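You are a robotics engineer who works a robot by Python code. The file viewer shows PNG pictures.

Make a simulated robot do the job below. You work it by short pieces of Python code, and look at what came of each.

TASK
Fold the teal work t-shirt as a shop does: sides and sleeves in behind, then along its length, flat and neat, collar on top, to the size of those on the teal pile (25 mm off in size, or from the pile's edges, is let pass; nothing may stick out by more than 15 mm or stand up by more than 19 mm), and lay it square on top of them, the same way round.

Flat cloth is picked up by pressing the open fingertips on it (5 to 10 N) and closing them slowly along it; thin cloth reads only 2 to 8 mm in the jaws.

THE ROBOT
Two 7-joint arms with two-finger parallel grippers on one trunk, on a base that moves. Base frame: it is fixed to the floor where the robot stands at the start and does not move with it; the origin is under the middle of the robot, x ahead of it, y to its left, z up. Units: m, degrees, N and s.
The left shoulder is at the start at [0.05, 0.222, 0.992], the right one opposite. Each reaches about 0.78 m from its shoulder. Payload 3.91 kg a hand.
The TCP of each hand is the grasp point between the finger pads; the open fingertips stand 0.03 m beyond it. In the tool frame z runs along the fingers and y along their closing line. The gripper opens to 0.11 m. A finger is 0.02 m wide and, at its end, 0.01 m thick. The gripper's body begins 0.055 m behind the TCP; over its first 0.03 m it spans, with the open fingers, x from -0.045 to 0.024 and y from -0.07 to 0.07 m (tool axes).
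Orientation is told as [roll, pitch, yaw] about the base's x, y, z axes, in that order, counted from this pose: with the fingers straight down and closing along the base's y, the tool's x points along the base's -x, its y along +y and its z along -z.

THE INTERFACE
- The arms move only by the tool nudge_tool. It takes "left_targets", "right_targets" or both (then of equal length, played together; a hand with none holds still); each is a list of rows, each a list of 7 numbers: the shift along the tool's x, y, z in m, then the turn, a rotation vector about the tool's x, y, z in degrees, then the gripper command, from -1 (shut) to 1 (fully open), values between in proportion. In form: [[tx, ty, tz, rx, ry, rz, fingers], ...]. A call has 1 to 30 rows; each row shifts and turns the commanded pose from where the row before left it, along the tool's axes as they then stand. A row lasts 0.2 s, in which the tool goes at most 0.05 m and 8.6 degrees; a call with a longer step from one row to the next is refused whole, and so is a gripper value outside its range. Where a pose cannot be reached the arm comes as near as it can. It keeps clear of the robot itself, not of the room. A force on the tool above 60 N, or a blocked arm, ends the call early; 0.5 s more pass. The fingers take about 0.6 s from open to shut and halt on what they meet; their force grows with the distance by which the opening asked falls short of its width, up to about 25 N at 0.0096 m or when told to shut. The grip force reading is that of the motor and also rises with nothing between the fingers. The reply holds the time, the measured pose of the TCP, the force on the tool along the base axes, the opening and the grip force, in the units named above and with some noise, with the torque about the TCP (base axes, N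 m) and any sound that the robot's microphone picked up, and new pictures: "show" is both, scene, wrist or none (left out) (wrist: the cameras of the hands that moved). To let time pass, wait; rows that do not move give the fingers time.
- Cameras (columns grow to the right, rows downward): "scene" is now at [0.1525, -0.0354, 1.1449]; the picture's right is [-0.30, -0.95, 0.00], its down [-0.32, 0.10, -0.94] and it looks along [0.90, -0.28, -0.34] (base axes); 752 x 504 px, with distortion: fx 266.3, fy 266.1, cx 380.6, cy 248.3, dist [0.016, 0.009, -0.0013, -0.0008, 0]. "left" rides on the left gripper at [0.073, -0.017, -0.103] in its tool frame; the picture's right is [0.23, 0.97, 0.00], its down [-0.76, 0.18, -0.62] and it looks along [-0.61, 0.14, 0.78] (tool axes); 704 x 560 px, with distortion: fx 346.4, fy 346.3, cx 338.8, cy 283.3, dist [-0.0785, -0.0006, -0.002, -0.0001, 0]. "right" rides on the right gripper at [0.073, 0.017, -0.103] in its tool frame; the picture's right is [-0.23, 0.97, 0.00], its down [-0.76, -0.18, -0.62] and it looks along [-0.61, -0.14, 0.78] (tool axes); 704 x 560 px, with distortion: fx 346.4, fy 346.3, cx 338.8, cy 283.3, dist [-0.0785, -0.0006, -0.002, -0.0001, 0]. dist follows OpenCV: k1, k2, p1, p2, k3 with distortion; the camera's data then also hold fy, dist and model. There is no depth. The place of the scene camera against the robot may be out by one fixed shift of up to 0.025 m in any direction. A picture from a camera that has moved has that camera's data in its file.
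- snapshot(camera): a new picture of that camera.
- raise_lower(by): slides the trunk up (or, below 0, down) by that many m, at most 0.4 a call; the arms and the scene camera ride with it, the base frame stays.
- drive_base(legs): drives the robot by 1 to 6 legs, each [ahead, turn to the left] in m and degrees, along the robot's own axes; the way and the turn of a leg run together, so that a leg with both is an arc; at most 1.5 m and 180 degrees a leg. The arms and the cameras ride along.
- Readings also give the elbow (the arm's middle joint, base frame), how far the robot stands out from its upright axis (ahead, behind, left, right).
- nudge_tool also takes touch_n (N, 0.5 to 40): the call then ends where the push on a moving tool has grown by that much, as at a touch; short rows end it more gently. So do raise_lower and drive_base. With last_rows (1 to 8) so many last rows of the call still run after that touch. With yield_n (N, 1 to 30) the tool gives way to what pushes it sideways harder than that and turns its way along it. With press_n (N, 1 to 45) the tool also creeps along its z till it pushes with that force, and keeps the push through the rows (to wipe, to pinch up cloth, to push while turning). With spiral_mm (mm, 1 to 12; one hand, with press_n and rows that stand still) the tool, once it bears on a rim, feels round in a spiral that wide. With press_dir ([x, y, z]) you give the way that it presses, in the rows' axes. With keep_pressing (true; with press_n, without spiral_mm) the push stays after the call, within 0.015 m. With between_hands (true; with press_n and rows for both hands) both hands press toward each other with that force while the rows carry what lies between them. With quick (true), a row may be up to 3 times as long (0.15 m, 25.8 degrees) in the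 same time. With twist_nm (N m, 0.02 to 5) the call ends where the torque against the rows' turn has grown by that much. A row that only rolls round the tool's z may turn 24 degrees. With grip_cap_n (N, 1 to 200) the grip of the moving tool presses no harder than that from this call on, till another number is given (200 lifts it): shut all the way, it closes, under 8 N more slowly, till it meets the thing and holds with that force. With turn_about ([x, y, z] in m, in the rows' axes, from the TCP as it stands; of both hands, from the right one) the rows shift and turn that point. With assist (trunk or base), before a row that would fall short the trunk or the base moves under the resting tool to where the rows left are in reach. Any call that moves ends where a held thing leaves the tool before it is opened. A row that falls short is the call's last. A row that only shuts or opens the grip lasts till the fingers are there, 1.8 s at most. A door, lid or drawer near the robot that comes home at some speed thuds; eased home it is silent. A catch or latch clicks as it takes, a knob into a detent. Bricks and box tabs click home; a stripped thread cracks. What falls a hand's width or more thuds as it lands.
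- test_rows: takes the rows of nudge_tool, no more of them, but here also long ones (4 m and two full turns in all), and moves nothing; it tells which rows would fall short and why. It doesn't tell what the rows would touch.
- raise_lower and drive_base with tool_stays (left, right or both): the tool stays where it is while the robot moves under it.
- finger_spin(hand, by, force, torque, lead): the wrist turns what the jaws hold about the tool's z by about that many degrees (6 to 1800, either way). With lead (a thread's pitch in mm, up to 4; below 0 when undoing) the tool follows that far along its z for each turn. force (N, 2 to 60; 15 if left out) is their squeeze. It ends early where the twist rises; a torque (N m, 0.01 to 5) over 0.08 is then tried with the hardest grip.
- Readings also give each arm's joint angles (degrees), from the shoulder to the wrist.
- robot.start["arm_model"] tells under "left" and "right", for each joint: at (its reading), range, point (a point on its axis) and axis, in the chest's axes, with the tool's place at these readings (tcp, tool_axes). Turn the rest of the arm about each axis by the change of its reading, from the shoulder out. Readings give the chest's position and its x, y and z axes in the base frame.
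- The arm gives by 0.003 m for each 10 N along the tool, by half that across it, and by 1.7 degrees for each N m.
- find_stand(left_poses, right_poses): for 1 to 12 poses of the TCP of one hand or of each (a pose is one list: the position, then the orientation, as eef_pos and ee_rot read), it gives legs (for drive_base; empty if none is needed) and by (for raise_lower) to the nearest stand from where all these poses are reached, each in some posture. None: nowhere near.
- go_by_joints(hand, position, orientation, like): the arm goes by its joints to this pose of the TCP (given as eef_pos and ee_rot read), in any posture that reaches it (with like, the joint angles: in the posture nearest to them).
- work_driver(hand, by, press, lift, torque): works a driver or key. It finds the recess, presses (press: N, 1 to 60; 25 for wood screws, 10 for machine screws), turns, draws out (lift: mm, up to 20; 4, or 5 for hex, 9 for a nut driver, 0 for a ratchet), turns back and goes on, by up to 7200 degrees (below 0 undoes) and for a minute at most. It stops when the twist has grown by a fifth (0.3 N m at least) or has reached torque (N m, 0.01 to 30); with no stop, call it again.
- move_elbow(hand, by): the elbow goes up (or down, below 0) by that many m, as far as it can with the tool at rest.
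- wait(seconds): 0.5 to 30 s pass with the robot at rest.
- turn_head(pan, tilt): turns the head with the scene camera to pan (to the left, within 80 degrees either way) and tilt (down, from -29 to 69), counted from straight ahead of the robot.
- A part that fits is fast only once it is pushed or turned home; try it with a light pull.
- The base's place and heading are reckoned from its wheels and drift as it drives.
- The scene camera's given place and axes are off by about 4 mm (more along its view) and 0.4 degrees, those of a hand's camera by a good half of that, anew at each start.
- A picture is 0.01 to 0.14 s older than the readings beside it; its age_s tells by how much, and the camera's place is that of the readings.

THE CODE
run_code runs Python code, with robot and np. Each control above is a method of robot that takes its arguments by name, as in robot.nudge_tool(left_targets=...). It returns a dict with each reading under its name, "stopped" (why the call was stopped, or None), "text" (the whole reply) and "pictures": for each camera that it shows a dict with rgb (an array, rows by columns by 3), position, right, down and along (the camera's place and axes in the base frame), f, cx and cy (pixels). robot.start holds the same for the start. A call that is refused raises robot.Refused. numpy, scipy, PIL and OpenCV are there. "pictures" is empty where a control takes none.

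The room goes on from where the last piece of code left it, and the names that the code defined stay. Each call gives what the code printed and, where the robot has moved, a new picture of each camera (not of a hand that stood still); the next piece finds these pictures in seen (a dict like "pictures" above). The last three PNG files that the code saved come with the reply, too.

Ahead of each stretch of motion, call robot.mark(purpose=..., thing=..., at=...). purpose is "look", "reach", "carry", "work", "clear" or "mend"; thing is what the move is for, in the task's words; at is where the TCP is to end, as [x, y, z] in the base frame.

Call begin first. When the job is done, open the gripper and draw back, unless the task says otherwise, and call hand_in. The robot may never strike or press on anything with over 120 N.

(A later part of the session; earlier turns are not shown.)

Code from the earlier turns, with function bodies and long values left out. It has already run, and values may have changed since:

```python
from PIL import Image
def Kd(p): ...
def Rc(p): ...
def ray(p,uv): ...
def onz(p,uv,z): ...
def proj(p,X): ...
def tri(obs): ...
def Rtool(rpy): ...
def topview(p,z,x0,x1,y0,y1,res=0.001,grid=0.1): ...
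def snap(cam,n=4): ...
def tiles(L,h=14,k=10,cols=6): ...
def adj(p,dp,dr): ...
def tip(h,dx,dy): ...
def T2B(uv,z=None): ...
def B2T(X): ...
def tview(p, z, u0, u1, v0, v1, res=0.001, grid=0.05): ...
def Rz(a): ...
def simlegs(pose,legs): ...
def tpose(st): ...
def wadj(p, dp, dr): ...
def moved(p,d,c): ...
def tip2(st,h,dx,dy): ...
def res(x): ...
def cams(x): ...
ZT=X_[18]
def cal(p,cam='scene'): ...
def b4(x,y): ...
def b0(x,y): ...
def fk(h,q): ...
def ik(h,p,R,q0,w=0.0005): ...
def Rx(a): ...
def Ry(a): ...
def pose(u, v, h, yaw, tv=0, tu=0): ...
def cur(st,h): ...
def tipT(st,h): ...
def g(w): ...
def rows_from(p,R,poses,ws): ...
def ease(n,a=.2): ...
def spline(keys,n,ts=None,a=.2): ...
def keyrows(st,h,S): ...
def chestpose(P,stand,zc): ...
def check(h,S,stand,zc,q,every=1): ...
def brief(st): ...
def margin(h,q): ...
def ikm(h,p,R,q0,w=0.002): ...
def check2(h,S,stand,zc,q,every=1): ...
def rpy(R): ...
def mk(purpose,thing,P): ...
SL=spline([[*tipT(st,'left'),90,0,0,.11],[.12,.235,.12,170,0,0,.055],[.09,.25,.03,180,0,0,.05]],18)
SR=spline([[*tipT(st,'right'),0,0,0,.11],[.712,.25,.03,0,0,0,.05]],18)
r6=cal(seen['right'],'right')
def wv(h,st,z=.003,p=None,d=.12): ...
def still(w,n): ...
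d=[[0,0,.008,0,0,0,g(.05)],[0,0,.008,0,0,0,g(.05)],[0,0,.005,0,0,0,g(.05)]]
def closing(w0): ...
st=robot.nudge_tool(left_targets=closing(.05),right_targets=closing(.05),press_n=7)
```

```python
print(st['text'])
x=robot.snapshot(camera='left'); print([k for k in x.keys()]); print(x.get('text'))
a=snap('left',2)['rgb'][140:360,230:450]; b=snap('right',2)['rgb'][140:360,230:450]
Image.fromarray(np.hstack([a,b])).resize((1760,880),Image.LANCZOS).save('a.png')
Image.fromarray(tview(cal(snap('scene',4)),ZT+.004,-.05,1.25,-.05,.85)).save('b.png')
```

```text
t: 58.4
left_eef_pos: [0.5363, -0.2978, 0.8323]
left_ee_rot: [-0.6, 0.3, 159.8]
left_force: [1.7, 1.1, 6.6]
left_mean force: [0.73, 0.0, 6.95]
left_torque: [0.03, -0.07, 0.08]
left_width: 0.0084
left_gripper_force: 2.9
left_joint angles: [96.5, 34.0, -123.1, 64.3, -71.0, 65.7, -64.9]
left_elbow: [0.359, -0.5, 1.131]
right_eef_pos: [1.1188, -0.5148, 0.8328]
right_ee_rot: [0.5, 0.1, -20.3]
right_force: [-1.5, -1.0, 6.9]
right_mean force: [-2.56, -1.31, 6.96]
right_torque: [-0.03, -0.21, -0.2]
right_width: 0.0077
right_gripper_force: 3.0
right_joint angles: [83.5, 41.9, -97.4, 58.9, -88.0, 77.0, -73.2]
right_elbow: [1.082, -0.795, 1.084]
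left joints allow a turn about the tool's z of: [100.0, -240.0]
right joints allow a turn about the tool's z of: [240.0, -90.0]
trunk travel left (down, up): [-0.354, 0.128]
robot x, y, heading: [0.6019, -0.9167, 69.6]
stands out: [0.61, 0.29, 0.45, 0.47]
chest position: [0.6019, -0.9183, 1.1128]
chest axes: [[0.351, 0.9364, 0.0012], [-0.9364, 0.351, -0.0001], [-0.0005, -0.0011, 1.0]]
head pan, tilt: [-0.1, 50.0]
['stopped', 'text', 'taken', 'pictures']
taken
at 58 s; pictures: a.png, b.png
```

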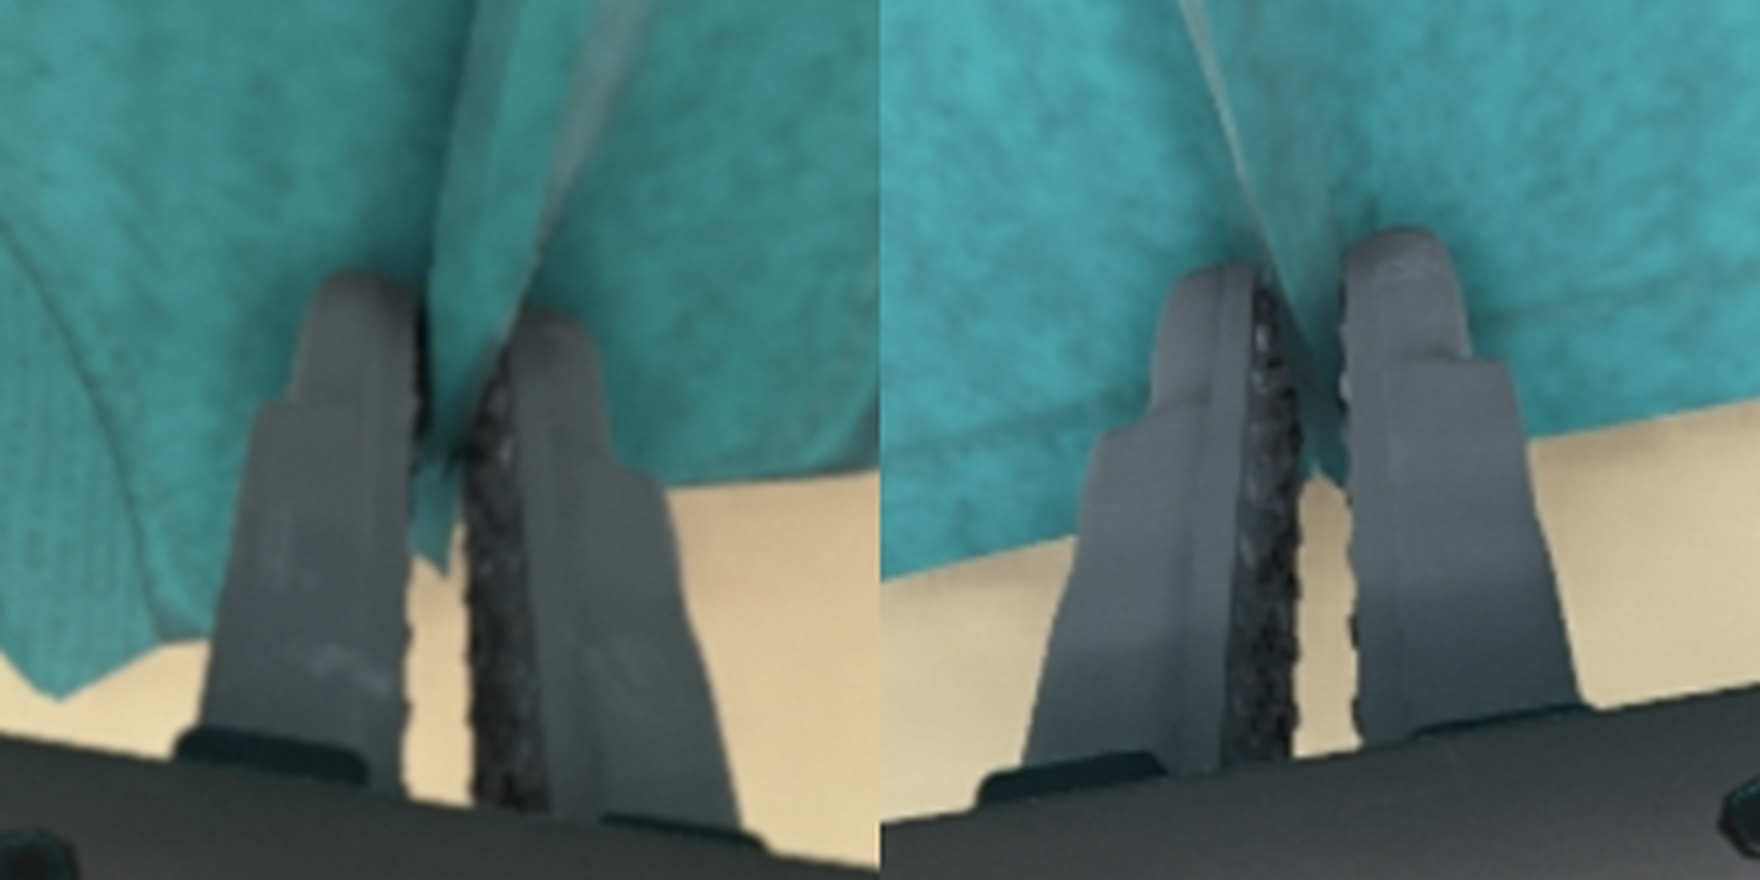

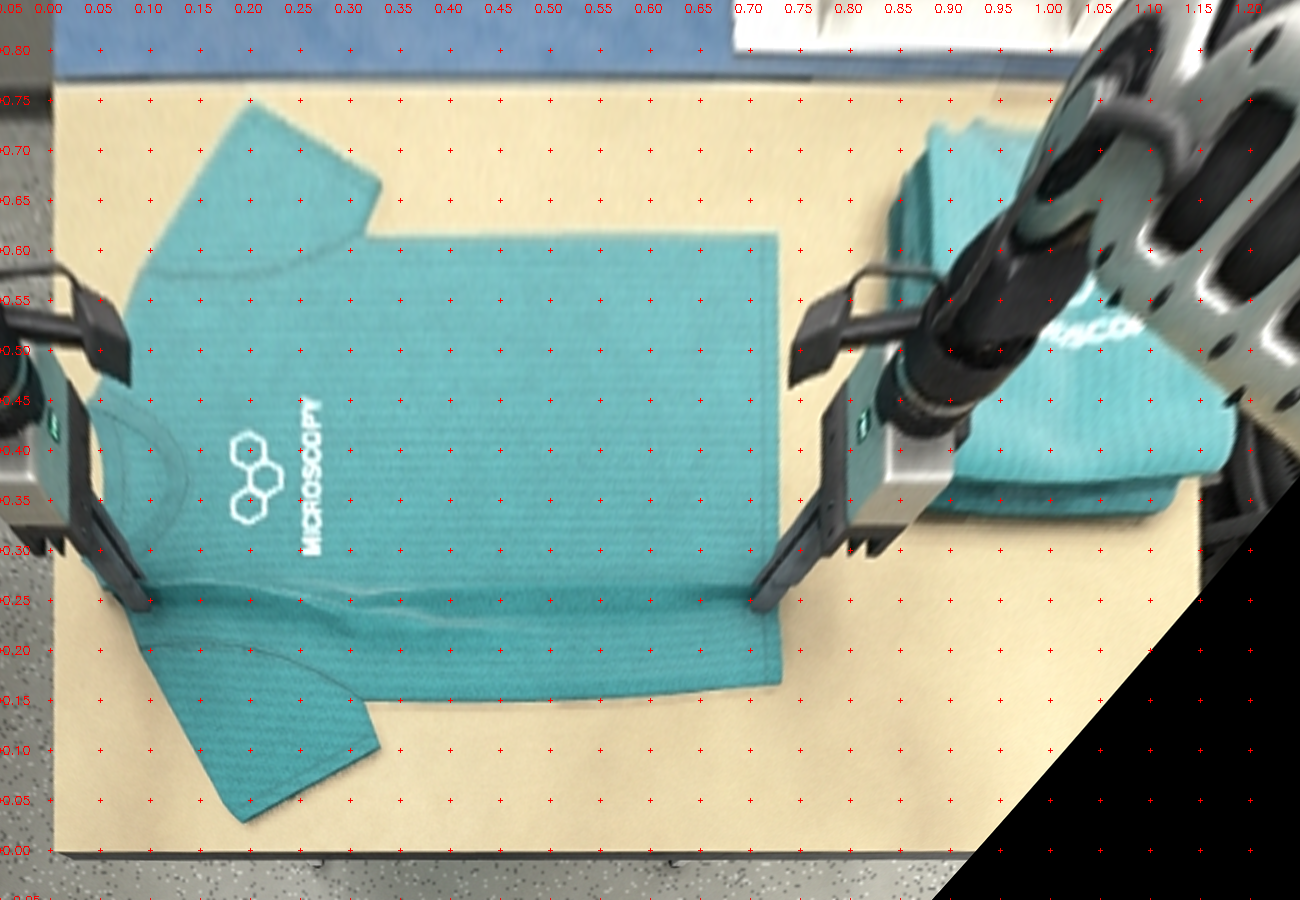

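```python
mk("work","teal work t-shirt, near side folded in behind",pose(.712,.08,.012,0,35))
def both(KL,KR,n,a=.2,ts=None,test=False,**kw):
    global st
    rl=keyrows(st,'left',spline(KL,n,ts,a)); rr=keyrows(st,'right',spline(KR,n,ts,a))
    if test: return robot.test_rows(left_targets=rl,right_targets=rr)['text']
    st=robot.nudge_tool(left_targets=rl,right_targets=rr,**kw); brief(st)
both([[.0906,.2505,.0035,180,0,0,0],[.089,.258,.04,180,1,0,0],[.088,.28,.10,180,6,0,0]],
     [[.712,.2502,.004,0,0,0,0],[.713,.258,.04,0,1,0,0],[.714,.28,.10,0,6,0,0]],10)
```

```text
t 60.8 stopped None stand [ 0.3674 -0.3068 89.9803] chest z 1.1128
left tip [0.0883 0.2804 0.0953] F [ 0.8196  0.0911 -0.5   ] w 0.0046 21.0 [105.0, 34.2, -119.9, 63.1, -71.3, 72.6, -66.0]
right tip [0.7141 0.28   0.0949] F [-2.5873 -0.2144 -1.5   ] w 0.0046 24.9 [92.2, 41.9, -94.5, 58.1, -88.4, 82.9, -73.8]
["left joints allow a turn about the tool's z of: [100.0, -240.0]", "right joints allow a turn about the tool's z of: [240.0, -90.0]"]
at 61 s; pictures: scene, right, left
```

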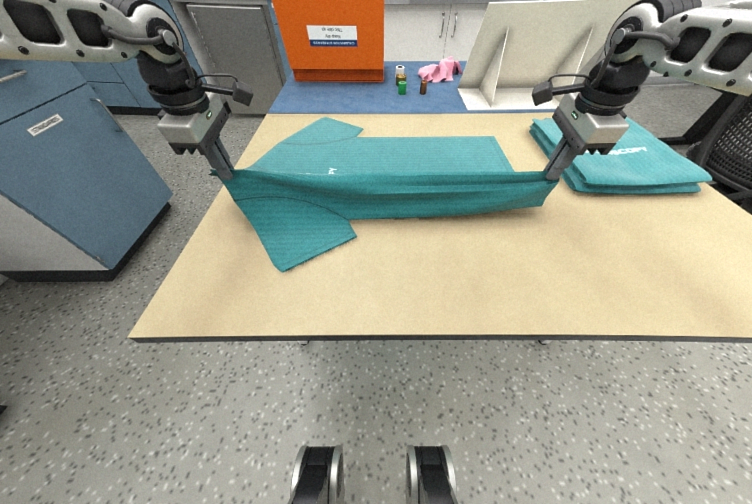

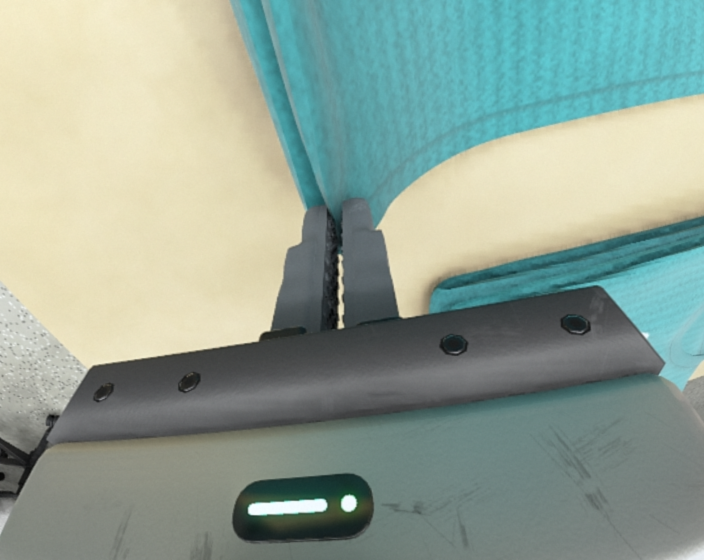

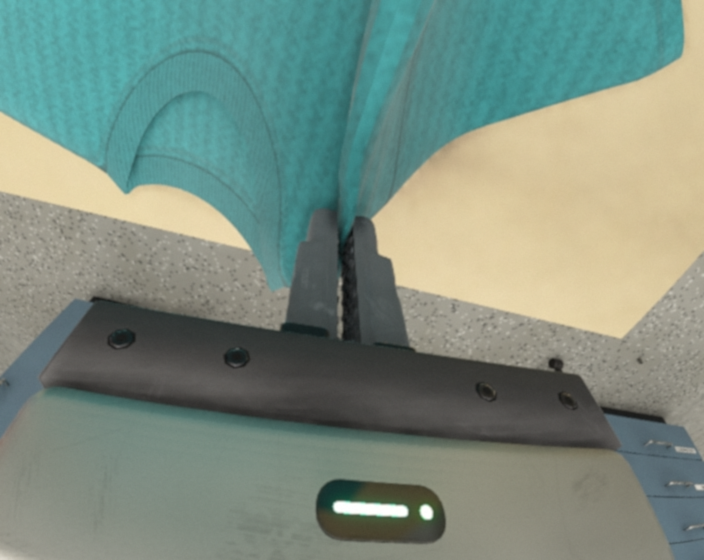

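```python
KL=[[*tipT(st,'left'),180,6,0,0],[.088,.32,.19,180,14,0,0],[.088,.37,.262,180,22,0,0]]
KR=[[*tipT(st,'right'),0,6,0,0],[.714,.32,.19,0,14,0,0],[.714,.37,.262,0,22,0,0]]
t=both(KL,KR,14,test=True); print(t)
if 'every row' in t: both(KL,KR,14)
```

```text
every row is in reach
t 64.4 stopped None stand [ 0.3674 -0.3068 89.9803] chest z 1.1119
left tip [0.0881 0.3693 0.2614] F [ 1.0311  0.3831 -0.4   ] w 0.0046 21.0 [113.4, 23.5, -114.2, 38.8, -70.6, 76.1, -77.5]
right tip [0.7139 0.3703 0.2609] F [-2.365  -0.2385 -2.1   ] w 0.0044 24.1 [105.4, 25.3, -89.3, 26.8, -90.9, 83.5, -88.6]
["left joints allow a turn about the tool's z of: [90.0, -250.0]", "right joints allow a turn about the tool's z of: [260.0, -80.0]"]
at 64 s; pictures: scene, right, left
```

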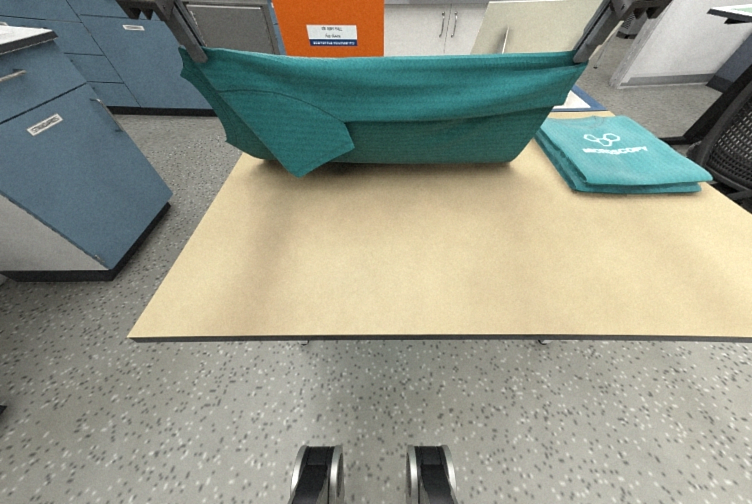

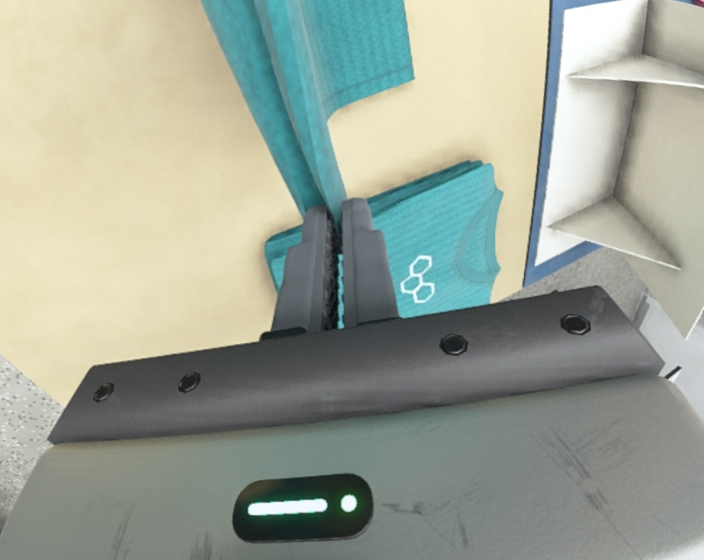

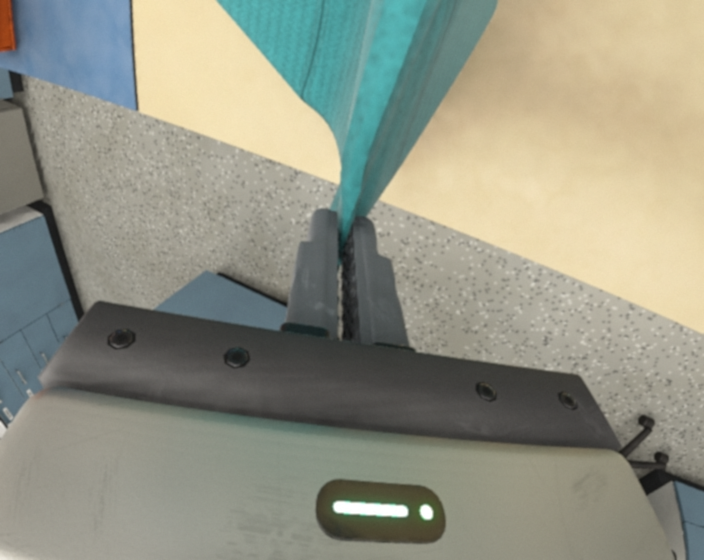

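```python
s7=cal(snap('scene',4)); l7=cal(snap('left',2),'left'); r7=cal(snap('right',3),'right')
for z in (0,.01,.02,.03,.04,.05): print(z,B2T(onz(s7,[(300,177)],ZT+z))[0,:2], B2T(onz(s7,[(430,164)],ZT+z))[0,:2])
Image.fromarray(s7['rgb'][30:210,160:610]).resize((1800,720),Image.LANCZOS).save('a.png')
Image.fromarray(tview(r7,ZT+.033,.7,1.2,.25,.8,.0006)).save('b.png')
print('far hem corner',B2T(onz(r7,[(414,78)],ZT+.003)))
```

```text
0 [0.1803 0.4109] [0.5165 0.4695]
0.01 [0.1853 0.3966] [0.5131 0.4536]
0.02 [0.1903 0.3822] [0.5097 0.4378]
0.03 [0.1953 0.3678] [0.5063 0.422 ]
0.04 [0.2003 0.3535] [0.5029 0.4061]
0.05 [0.2053 0.3391] [0.4995 0.3903]
far hem corner [[0.7206 0.5699 0.8018]]
at 65 s; pictures: a.png, b.png
```

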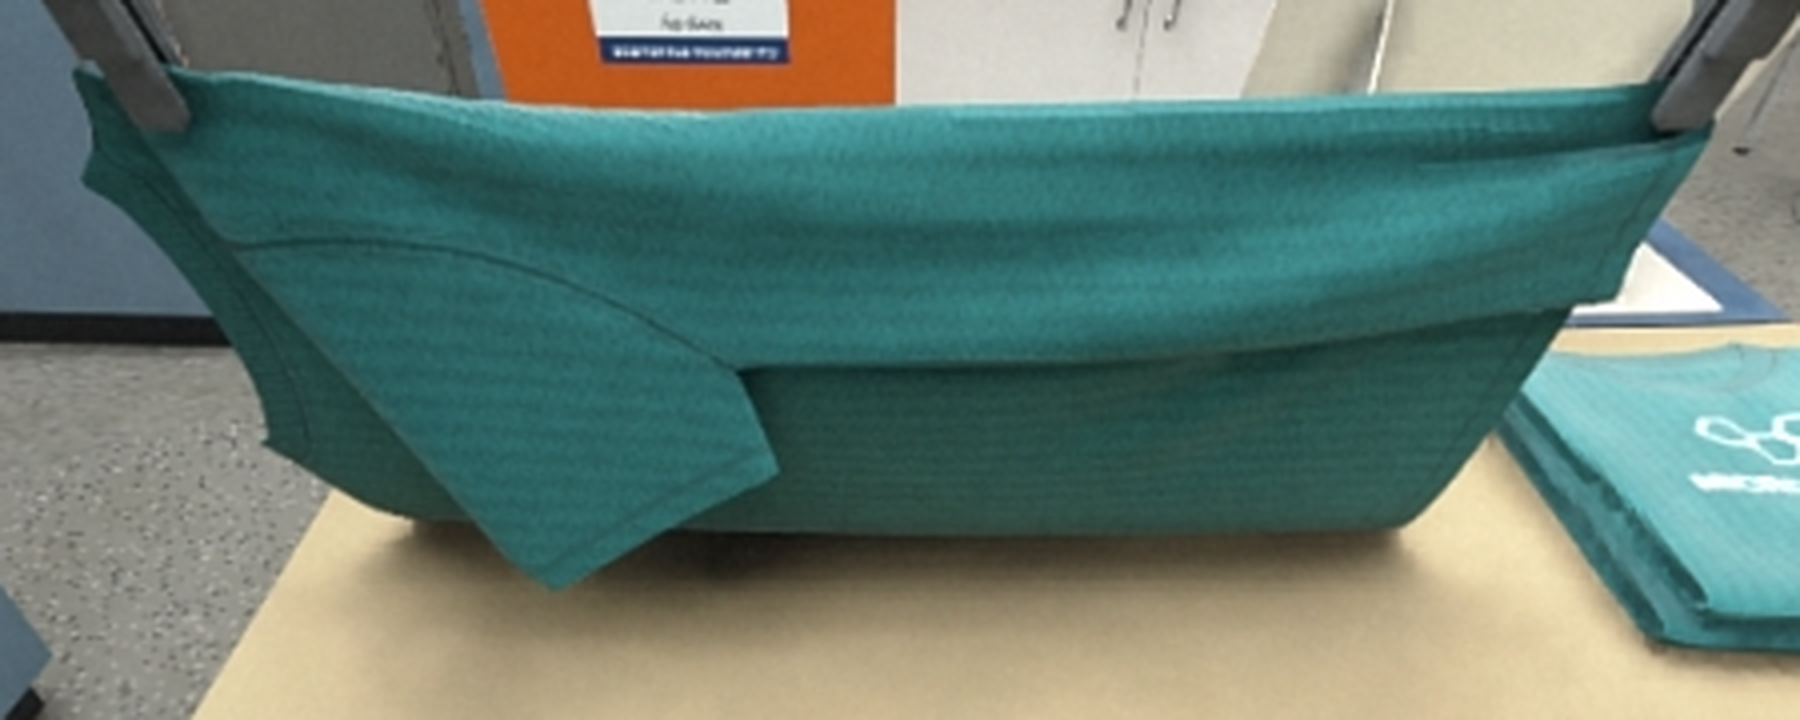

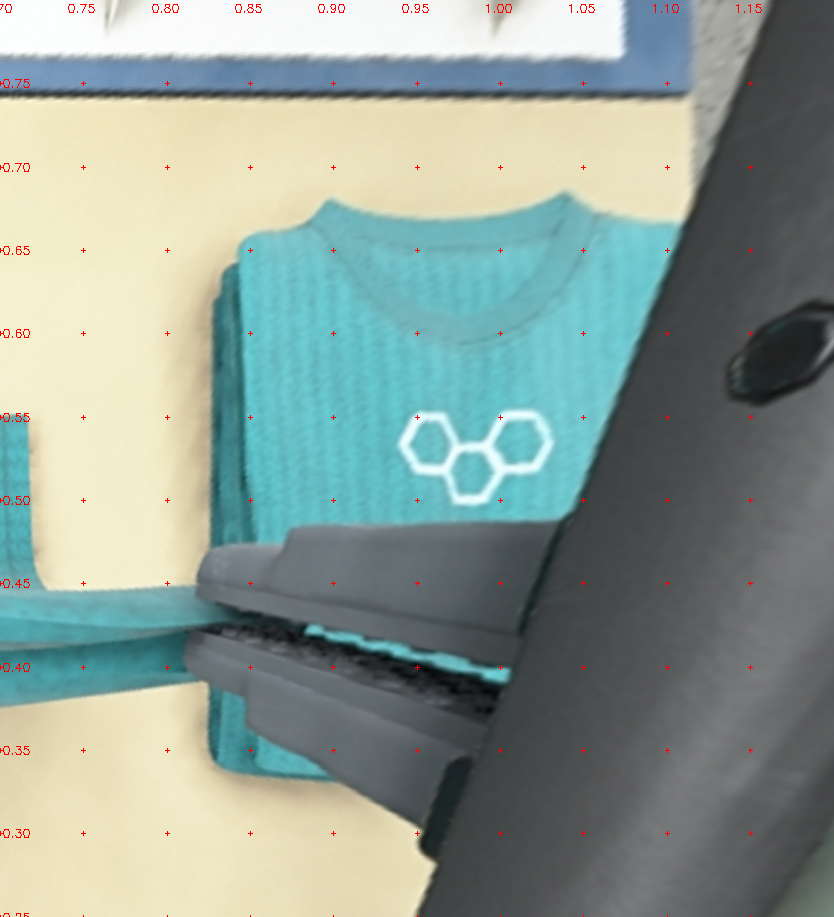

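```python
KL=[[*tipT(st,'left'),180,22,0,0],[.088,.315,.232,180,24,0,0],[.088,.2,.125,180,30,0,0],[.088,.12,.045,180,36,0,0],[.088,.088,.016,180,40,0,0]]
KR=[[*tipT(st,'right'),0,22,0,0],[.714,.315,.232,0,24,0,0],[.714,.2,.125,0,30,0,0],[.714,.12,.045,0,36,0,0],[.714,.088,.016,0,40,0,0]]
t=both(KL,KR,28,test=True); print(t)
if 'every row' in t:
    both(KL,KR,28)
    Image.fromarray(tview(cal(snap('scene',4)),ZT+.005,-.05,1.25,-.05,.85)).save('a.png')
```

```text
every row is in reach
t 71.4 stopped None stand [ 0.3674 -0.3068 89.9803] chest z 1.1122
left tip [0.0893 0.0868 0.018 ] F [ 0.5572 -1.4998 -0.9   ] w 0.0044 20.9 [90.7, 79.1, -124.7, 138.3, -160.0, 56.9, -4.4]
right tip [0.7142 0.087  0.0176] F [-0.6991  1.0204 -0.3   ] w 0.0044 24.1 [77.9, 91.8, -109.3, 133.0, -152.7, 45.0, -21.1]
["left joints allow a turn about the tool's z of: [170.0, -180.0]", "right joints allow a turn about the tool's z of: [190.0, -150.0]"]
at 72 s; pictures: scene, right, left, a.png
```

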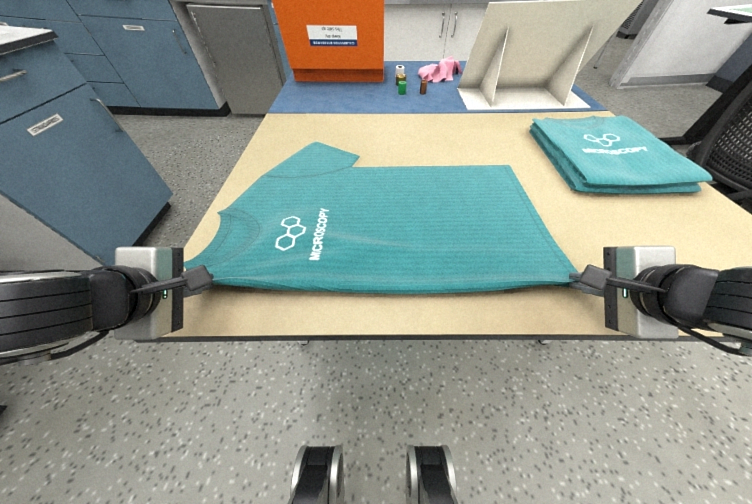

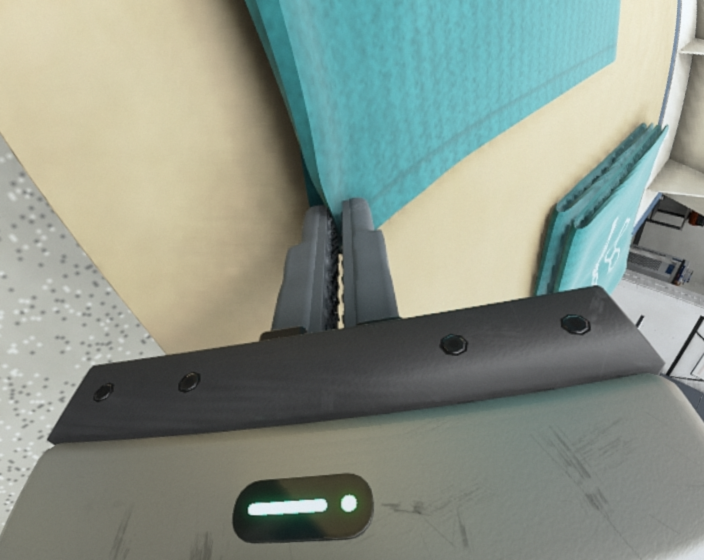

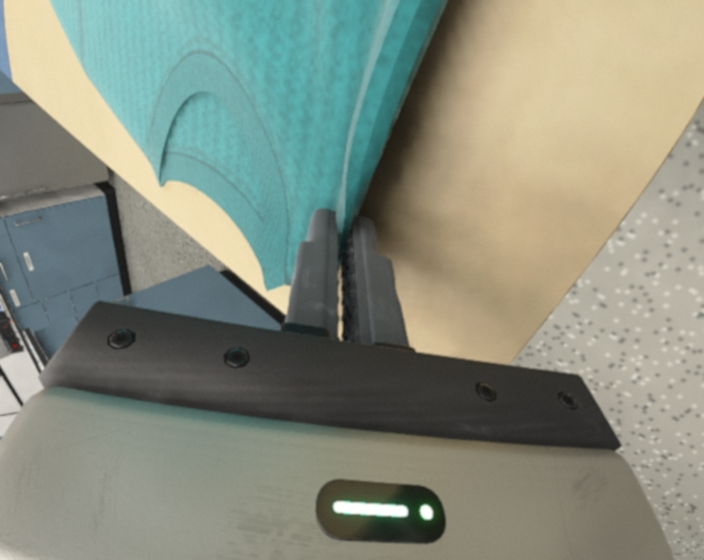

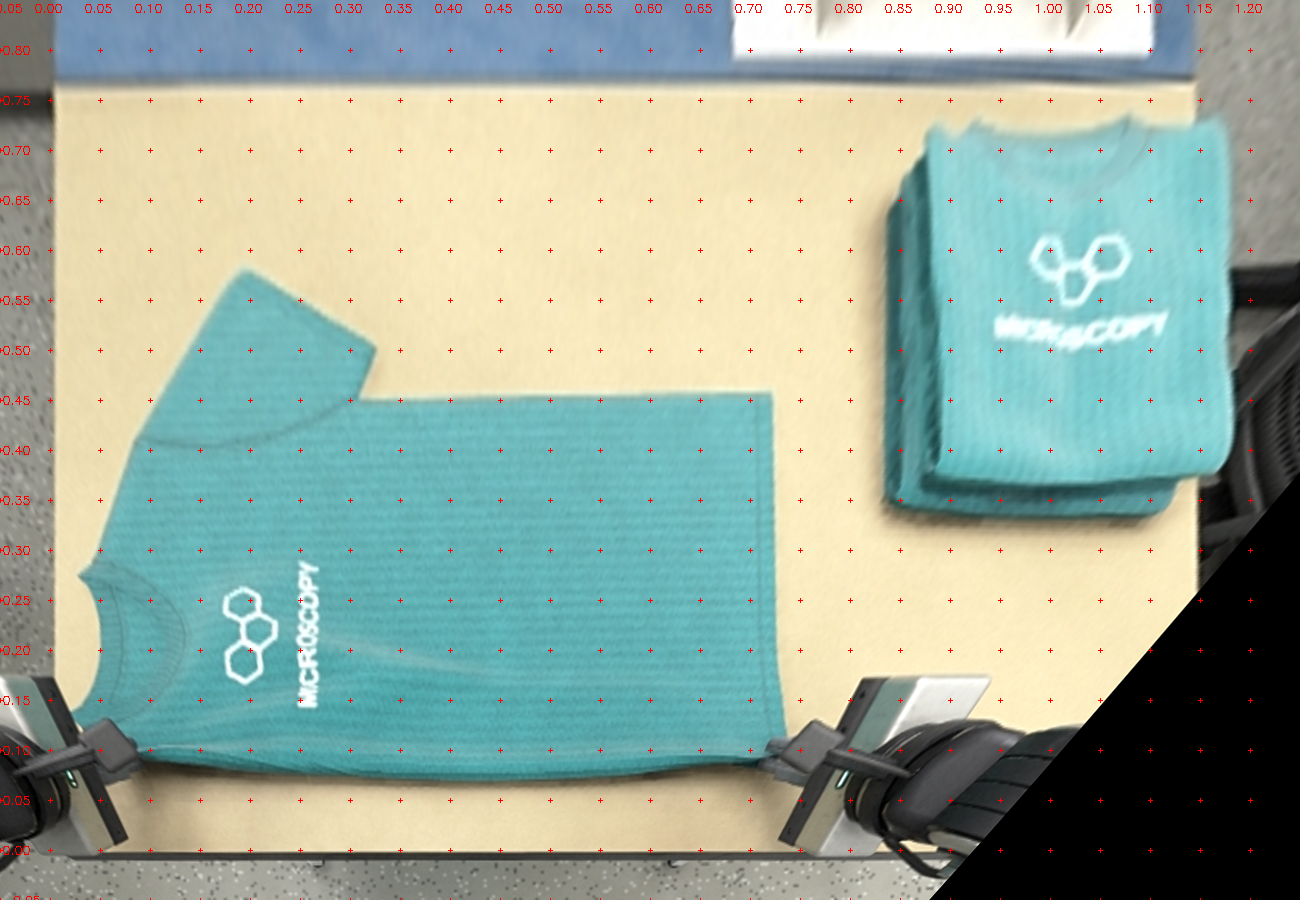

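```python
mk("clear","teal work t-shirt",pose(.712,.2,.12,0,10))
def rel(h,yaw,du):
    t=tipT(st,h); u=t[0]
    return [[*t,yaw,40,0,0.004],[u,t[1],t[2],yaw,40,0,.022],[u+du*.3,t[1]-.012,t[2]+.010,yaw,38,0,.024],[u+du,t[1]-.028,t[2]+.03,yaw,32,0,.03],[u+du,t[1]-.015,.09,yaw,20,0,.045],[u+du*.6,.17,.13,yaw,8,0,.05]]
KL=rel('left',180,-.025); KR=rel('right',0,.025); ts=[0,3,6,9,13,19]
t=both(KL,KR,20,a=.08,ts=ts,test=True); print(t)
if 'every row' in t:
    both(KL,KR,20,a=.08,ts=ts)
    s8=cal(snap('scene',6))
    Image.fromarray(tview(s8,ZT+.005,-.05,.85,-.02,.62,.0006)).save('a.png')
```

```text
every row is in reach
t 76.5 stopped None stand [ 0.3674 -0.3068 89.9803] chest z 1.1112
left tip [0.0745 0.1697 0.1298] F [-0.8918 -0.758  -0.5   ] w 0.0506 0.1 [106.9, 58.7, -105.4, 100.9, -87.1, 81.9, -48.4]
right tip [0.7293 0.1698 0.1302] F [-2.0971 -0.6724 -1.2   ] w 0.0504 0.1 [94.9, 66.1, -89.7, 95.9, -91.5, 87.5, -60.3]
["left joints allow a turn about the tool's z of: [120.0, -220.0]", "right joints allow a turn about the tool's z of: [230.0, -110.0]"]
at 76 s; pictures: scene, right, left, a.png
```

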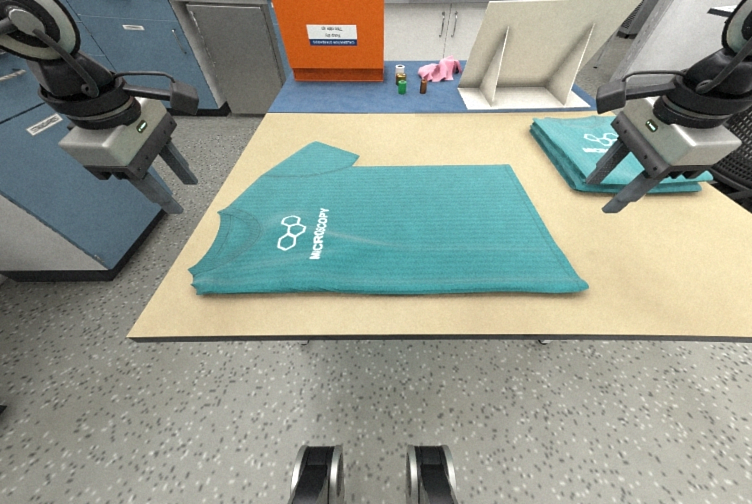

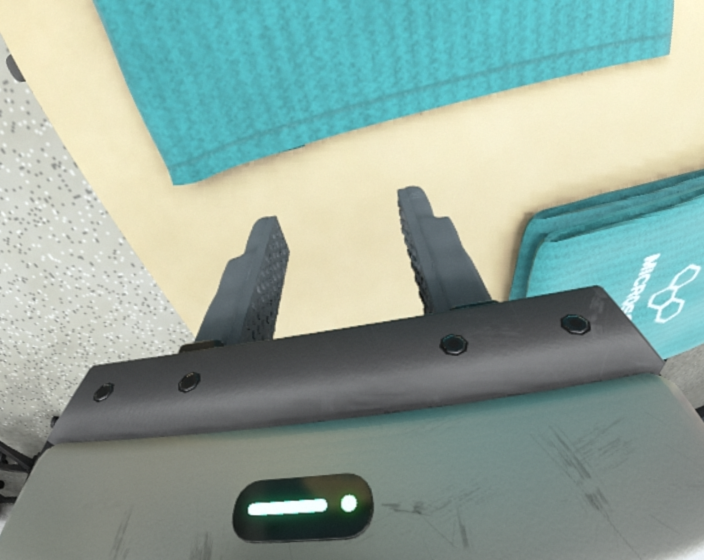

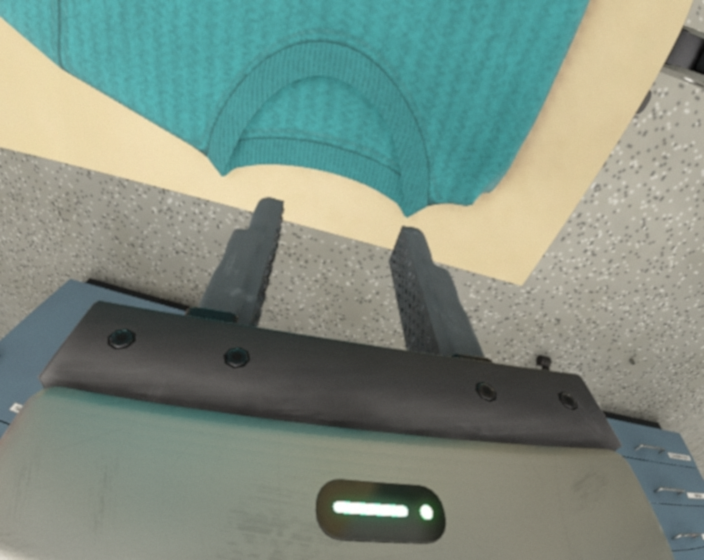

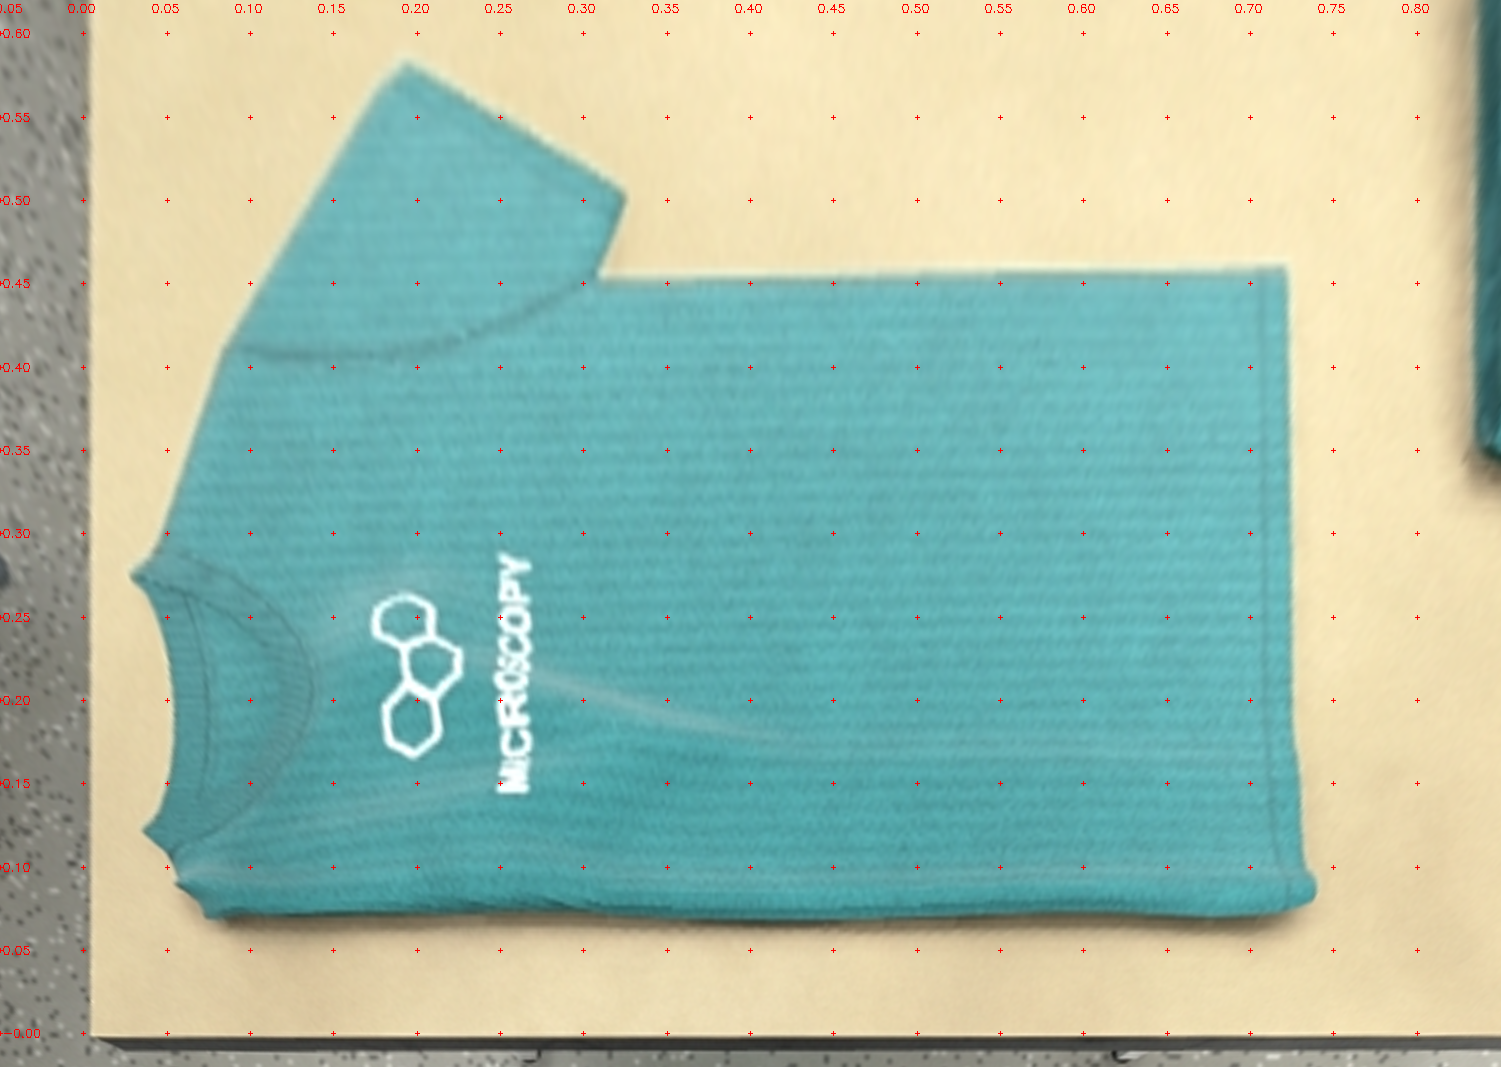

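```python
l8=cal(snap('left',3),'left'); r8=cal(snap('right',3),'right')
Image.fromarray(np.hstack([tview(l8,ZT+.005,-.02,.25,0.02,.48,.0005,.05),tview(r8,ZT+.005,.58,.95,0.02,.48,.0005,.05)])).save('a.png')
def s8uv(u,v): return proj(s8,T2B([u,v],ZT+.005))[0]
for n,a,c,b in [('collar near',s8uv(.036,.1215),l8,(409,216)),('collar far',s8uv(.029,.275),l8,(223,176)),('hem far',s8uv(.722,.459),r8,(669,55)),('hem near',s8uv(.738,.085),r8,(180,185))]:
    X,e=tri([(s8,a),(c,b)]); print(n,B2T(X)-[0,0,ZT],e)
for stand in (-.15,-.17):
  for h,u,yaw in (('left',.088,180),('right',.704,0)):
    S=np.array([[u,.344,0,yaw,0,0,0],[u,.22,.13,yaw,0,0,0],[u,.088,.24,yaw,0,0,0],[u,.2,.125,yaw,-15,0,0],[u,.335,.016,yaw,-27,0,0],[u,.36,.04,yaw,-18,0,0]])
    q=check2(h,S,(.3674,stand,90),1.112,st[h+'_joint angles'])
```

```text
collar near [0.0355 0.1197 0.0074] [0.0022, 0.0022]
collar far [0.0265 0.2731 0.006 ] [0.0032, 0.0032]
hem far [ 0.727   0.4684 -0.0008] [0.0001, 0.0001]
hem near [0.7243 0.0736 0.0225] [0.0018, 0.0018]
l [  0.088   0.344   0.    180.      0.      0.   ] [  85.   49. -100.   85.  -93.   76.  -53.] 0.0 0.0 elbow [ 0.26  0.43 -0.02]
l [  0.088   0.22    0.13  180.      0.      0.   ] [101.  69. -96. 120. -84.  92. -39.] 0.0 0.0 elbow [0.18 0.49 0.02]
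l [  0.088   0.088   0.24  180.      0.      0.   ] [121.  81. -82. 138. -57. 110. -26.] 0.0 0.0 elbow [0.11 0.51 0.04]
l [  0.088   0.2     0.125 180.    -15.      0.   ] [ 105.   63. -103.  112.  -73.   98.  -42.] 0.0 0.0 elbow [0.2  0.48 0.03]
l [  0.088   0.335   0.016 180.    -27.      0.   ] [  87.   30. -108.   50.  -71.   99.  -71.] 0.0 0.0 elbow [ 0.32  0.35 -0.02]
l [  0.088   0.36    0.04  180.    -18.      0.   ] [  90.   33. -106.   56.  -74.   94.  -68.] 0.0 0.0 elbow [ 0.31  0.37 -0.  ]
r [0.704 0.344 0.    0.    0.    0.   ] [ 81.  54. -94.  82. -94.  78. -62.] 0.0 0.0 elbow [ 0.24 -0.45 -0.03]
r [0.704 0.22  0.13  0.    0.    0.   ] [ 96.  76. -90. 117. -86.  95. -50.] 0.0 0.0 elbow [ 0.14 -0.51  0.01]
r [0.704 0.088 0.24  0.    0.    0.   ] [ 64.  92. -27. 134. -61. 115. -41.] 0.0 0.0 elbow [ 0.06 -0.52  0.02]
r [  0.704   0.2     0.125   0.    -15.      0.   ] [ 90.  71. -86. 108. -79. 106. -51.] 0.0 0.0 elbow [ 0.17 -0.5   0.  ]
r [  0.704   0.335   0.016   0.    -27.      0.   ] [  85.   34. -104.   45.  -76.  101.  -79.] 0.0 0.0 elbow [ 0.31 -0.37 -0.03]
r [  0.704   0.36    0.04    0.    -18.      0.   ] [  90.   37. -105.   52.  -77.   96.  -76.] 0.0 0.0 elbow [ 0.3  -0.39 -0.01]
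l [  0.088   0.344   0.    180.      0.      0.   ] [ 85.  45. -99.  79. -91.  76. -56.] 0.0 0.0 elbow [ 0.27  0.42 -0.02]
l [  0.088   0.22    0.13  180.      0.      0.   ] [102.  66. -97. 115. -84.  92. -41.] 0.0 0.0 elbow [0.19 0.49 0.03]
l [  0.088   0.088   0.24  180.      0.      0.   ] [122.  78. -86. 135. -60. 109. -28.] 0.0 0.0 elbow [0.12 0.51 0.04]
l [  0.088   0.2     0.125 180.    -15.      0.   ] [ 105.   60. -105.  107.  -72.   97.  -44.] 0.0 0.0 elbow [0.21 0.47 0.04]
l [  0.088   0.335   0.016 180.    -27.      0.   ] [  85.   24. -107.   38.  -72.  101.  -77.] 0.0 0.0 elbow [ 0.33  0.32 -0.03]
l [  0.088   0.36    0.04  180.    -18.      0.   ] [  89.   28. -105.   46.  -74.   96.  -73.] 0.0 0.0 elbow [ 0.32  0.34 -0.01]
r [0.704 0.344 0.    0.    0.    0.   ] [ 81.  51. -94.  76. -93.  78. -64.] 0.0 0.0 elbow [ 0.25 -0.44 -0.03]
r [0.704 0.22  0.13  0.    0.    0.   ] [ 98.  73. -92. 112. -86.  94. -51.] 0.0 0.0 elbow [ 0.15 -0.5   0.01]
r [0.704 0.088 0.24  0.    0.    0.   ] [122.  88. -86. 131. -64. 115. -41.] 0.0 0.0 elbow [ 0.08 -0.52  0.02]
r [  0.704   0.2     0.125   0.    -15.      0.   ] [ 105.   67. -104.  103.  -76.  101.  -54.] 0.0 0.0 elbow [ 0.18 -0.49  0.03]
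r [  0.704   0.335   0.016   0.    -27.      0.   ] [  84.   26. -105.   31.  -75.  103.  -86.] 0.0 0.0 elbow [ 0.32 -0.34 -0.04]
r [  0.704   0.36    0.04    0.    -18.      0.   ] [  88.   31. -104.   40.  -77.   97.  -82.] 0.0 0.0 elbow [ 0.31 -0.36 -0.01]
at 76 s; pictures: a.png
```

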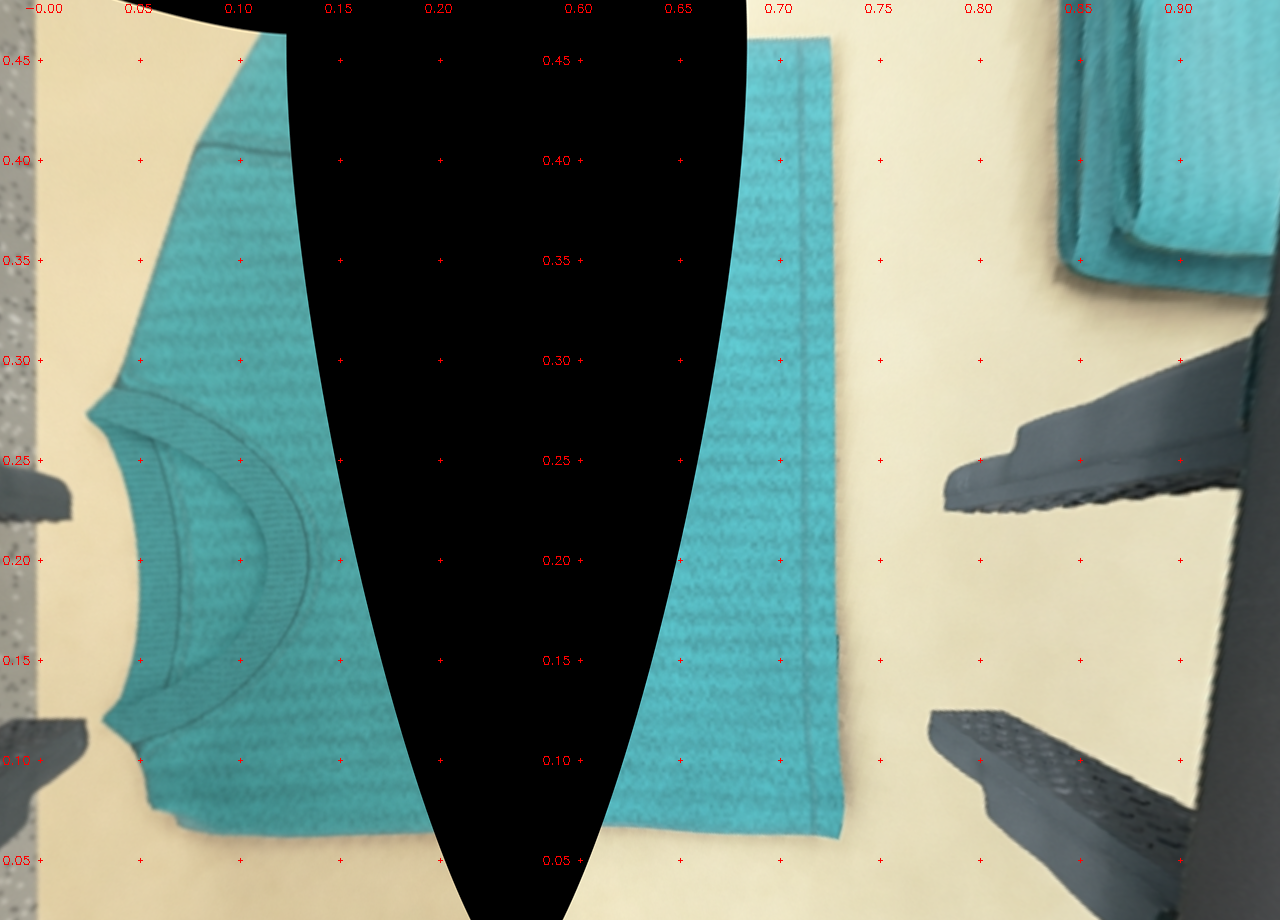

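```python
mk("reach","teal work t-shirt, far fold line",pose(.704,.346,0,0))
st=robot.drive_base(legs=[[0.135,0]]); brief(st)
both([[*tipT(st,'left'),180,8,0,.05],[.085,.338,.025,180,0,0,.05]],[[*tipT(st,'right'),0,8,0,.05],[.704,.346,.025,0,0,0,.05]],7,show='both')
Image.fromarray(np.hstack([wv('left',st)[:599],wv('right',st)[:599]])).save('a.png')
Image.fromarray(tview(cal(snap('scene',4)),ZT+.005,-.05,.85,-.02,.62,.0007)).save('b.png')
```

```text
t 78.0 stopped None stand [ 0.3687 -0.1681 89.8803] chest z 1.1112
left tip [0.0763 0.3081 0.1298] F [ 1.2294  0.1367 -0.5   ] w 0.0506 0.1 [106.9, 58.8, -105.4, 101.0, -87.2, 81.8, -48.4]
right tip [0.7312 0.3069 0.1298] F [-0.7847 -0.1849  1.5   ] w 0.0504 0.2 [94.8, 66.2, -89.7, 96.0, -91.6, 87.4, -60.3]
t 80.0 stopped None stand [ 0.3687 -0.1675 89.8803] chest z 1.1112
left tip [0.0852 0.3385 0.0248] F [0.9856 0.7929 0.5   ] w 0.0506 0.1 [92.9, 47.3, -107.4, 82.6, -85.9, 75.2, -55.2]
right tip [0.7041 0.3461 0.0253] F [-1.2561 -1.2134  0.    ] w 0.0504 0.2 [83.7, 50.9, -93.1, 76.8, -92.0, 81.1, -64.0]
["left joints allow a turn about the tool's z of: [110.0, -230.0]", "right joints allow a turn about the tool's z of: [230.0, -100.0]"]
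at 80 s; pictures: scene, right, left, a.png, b.png
```

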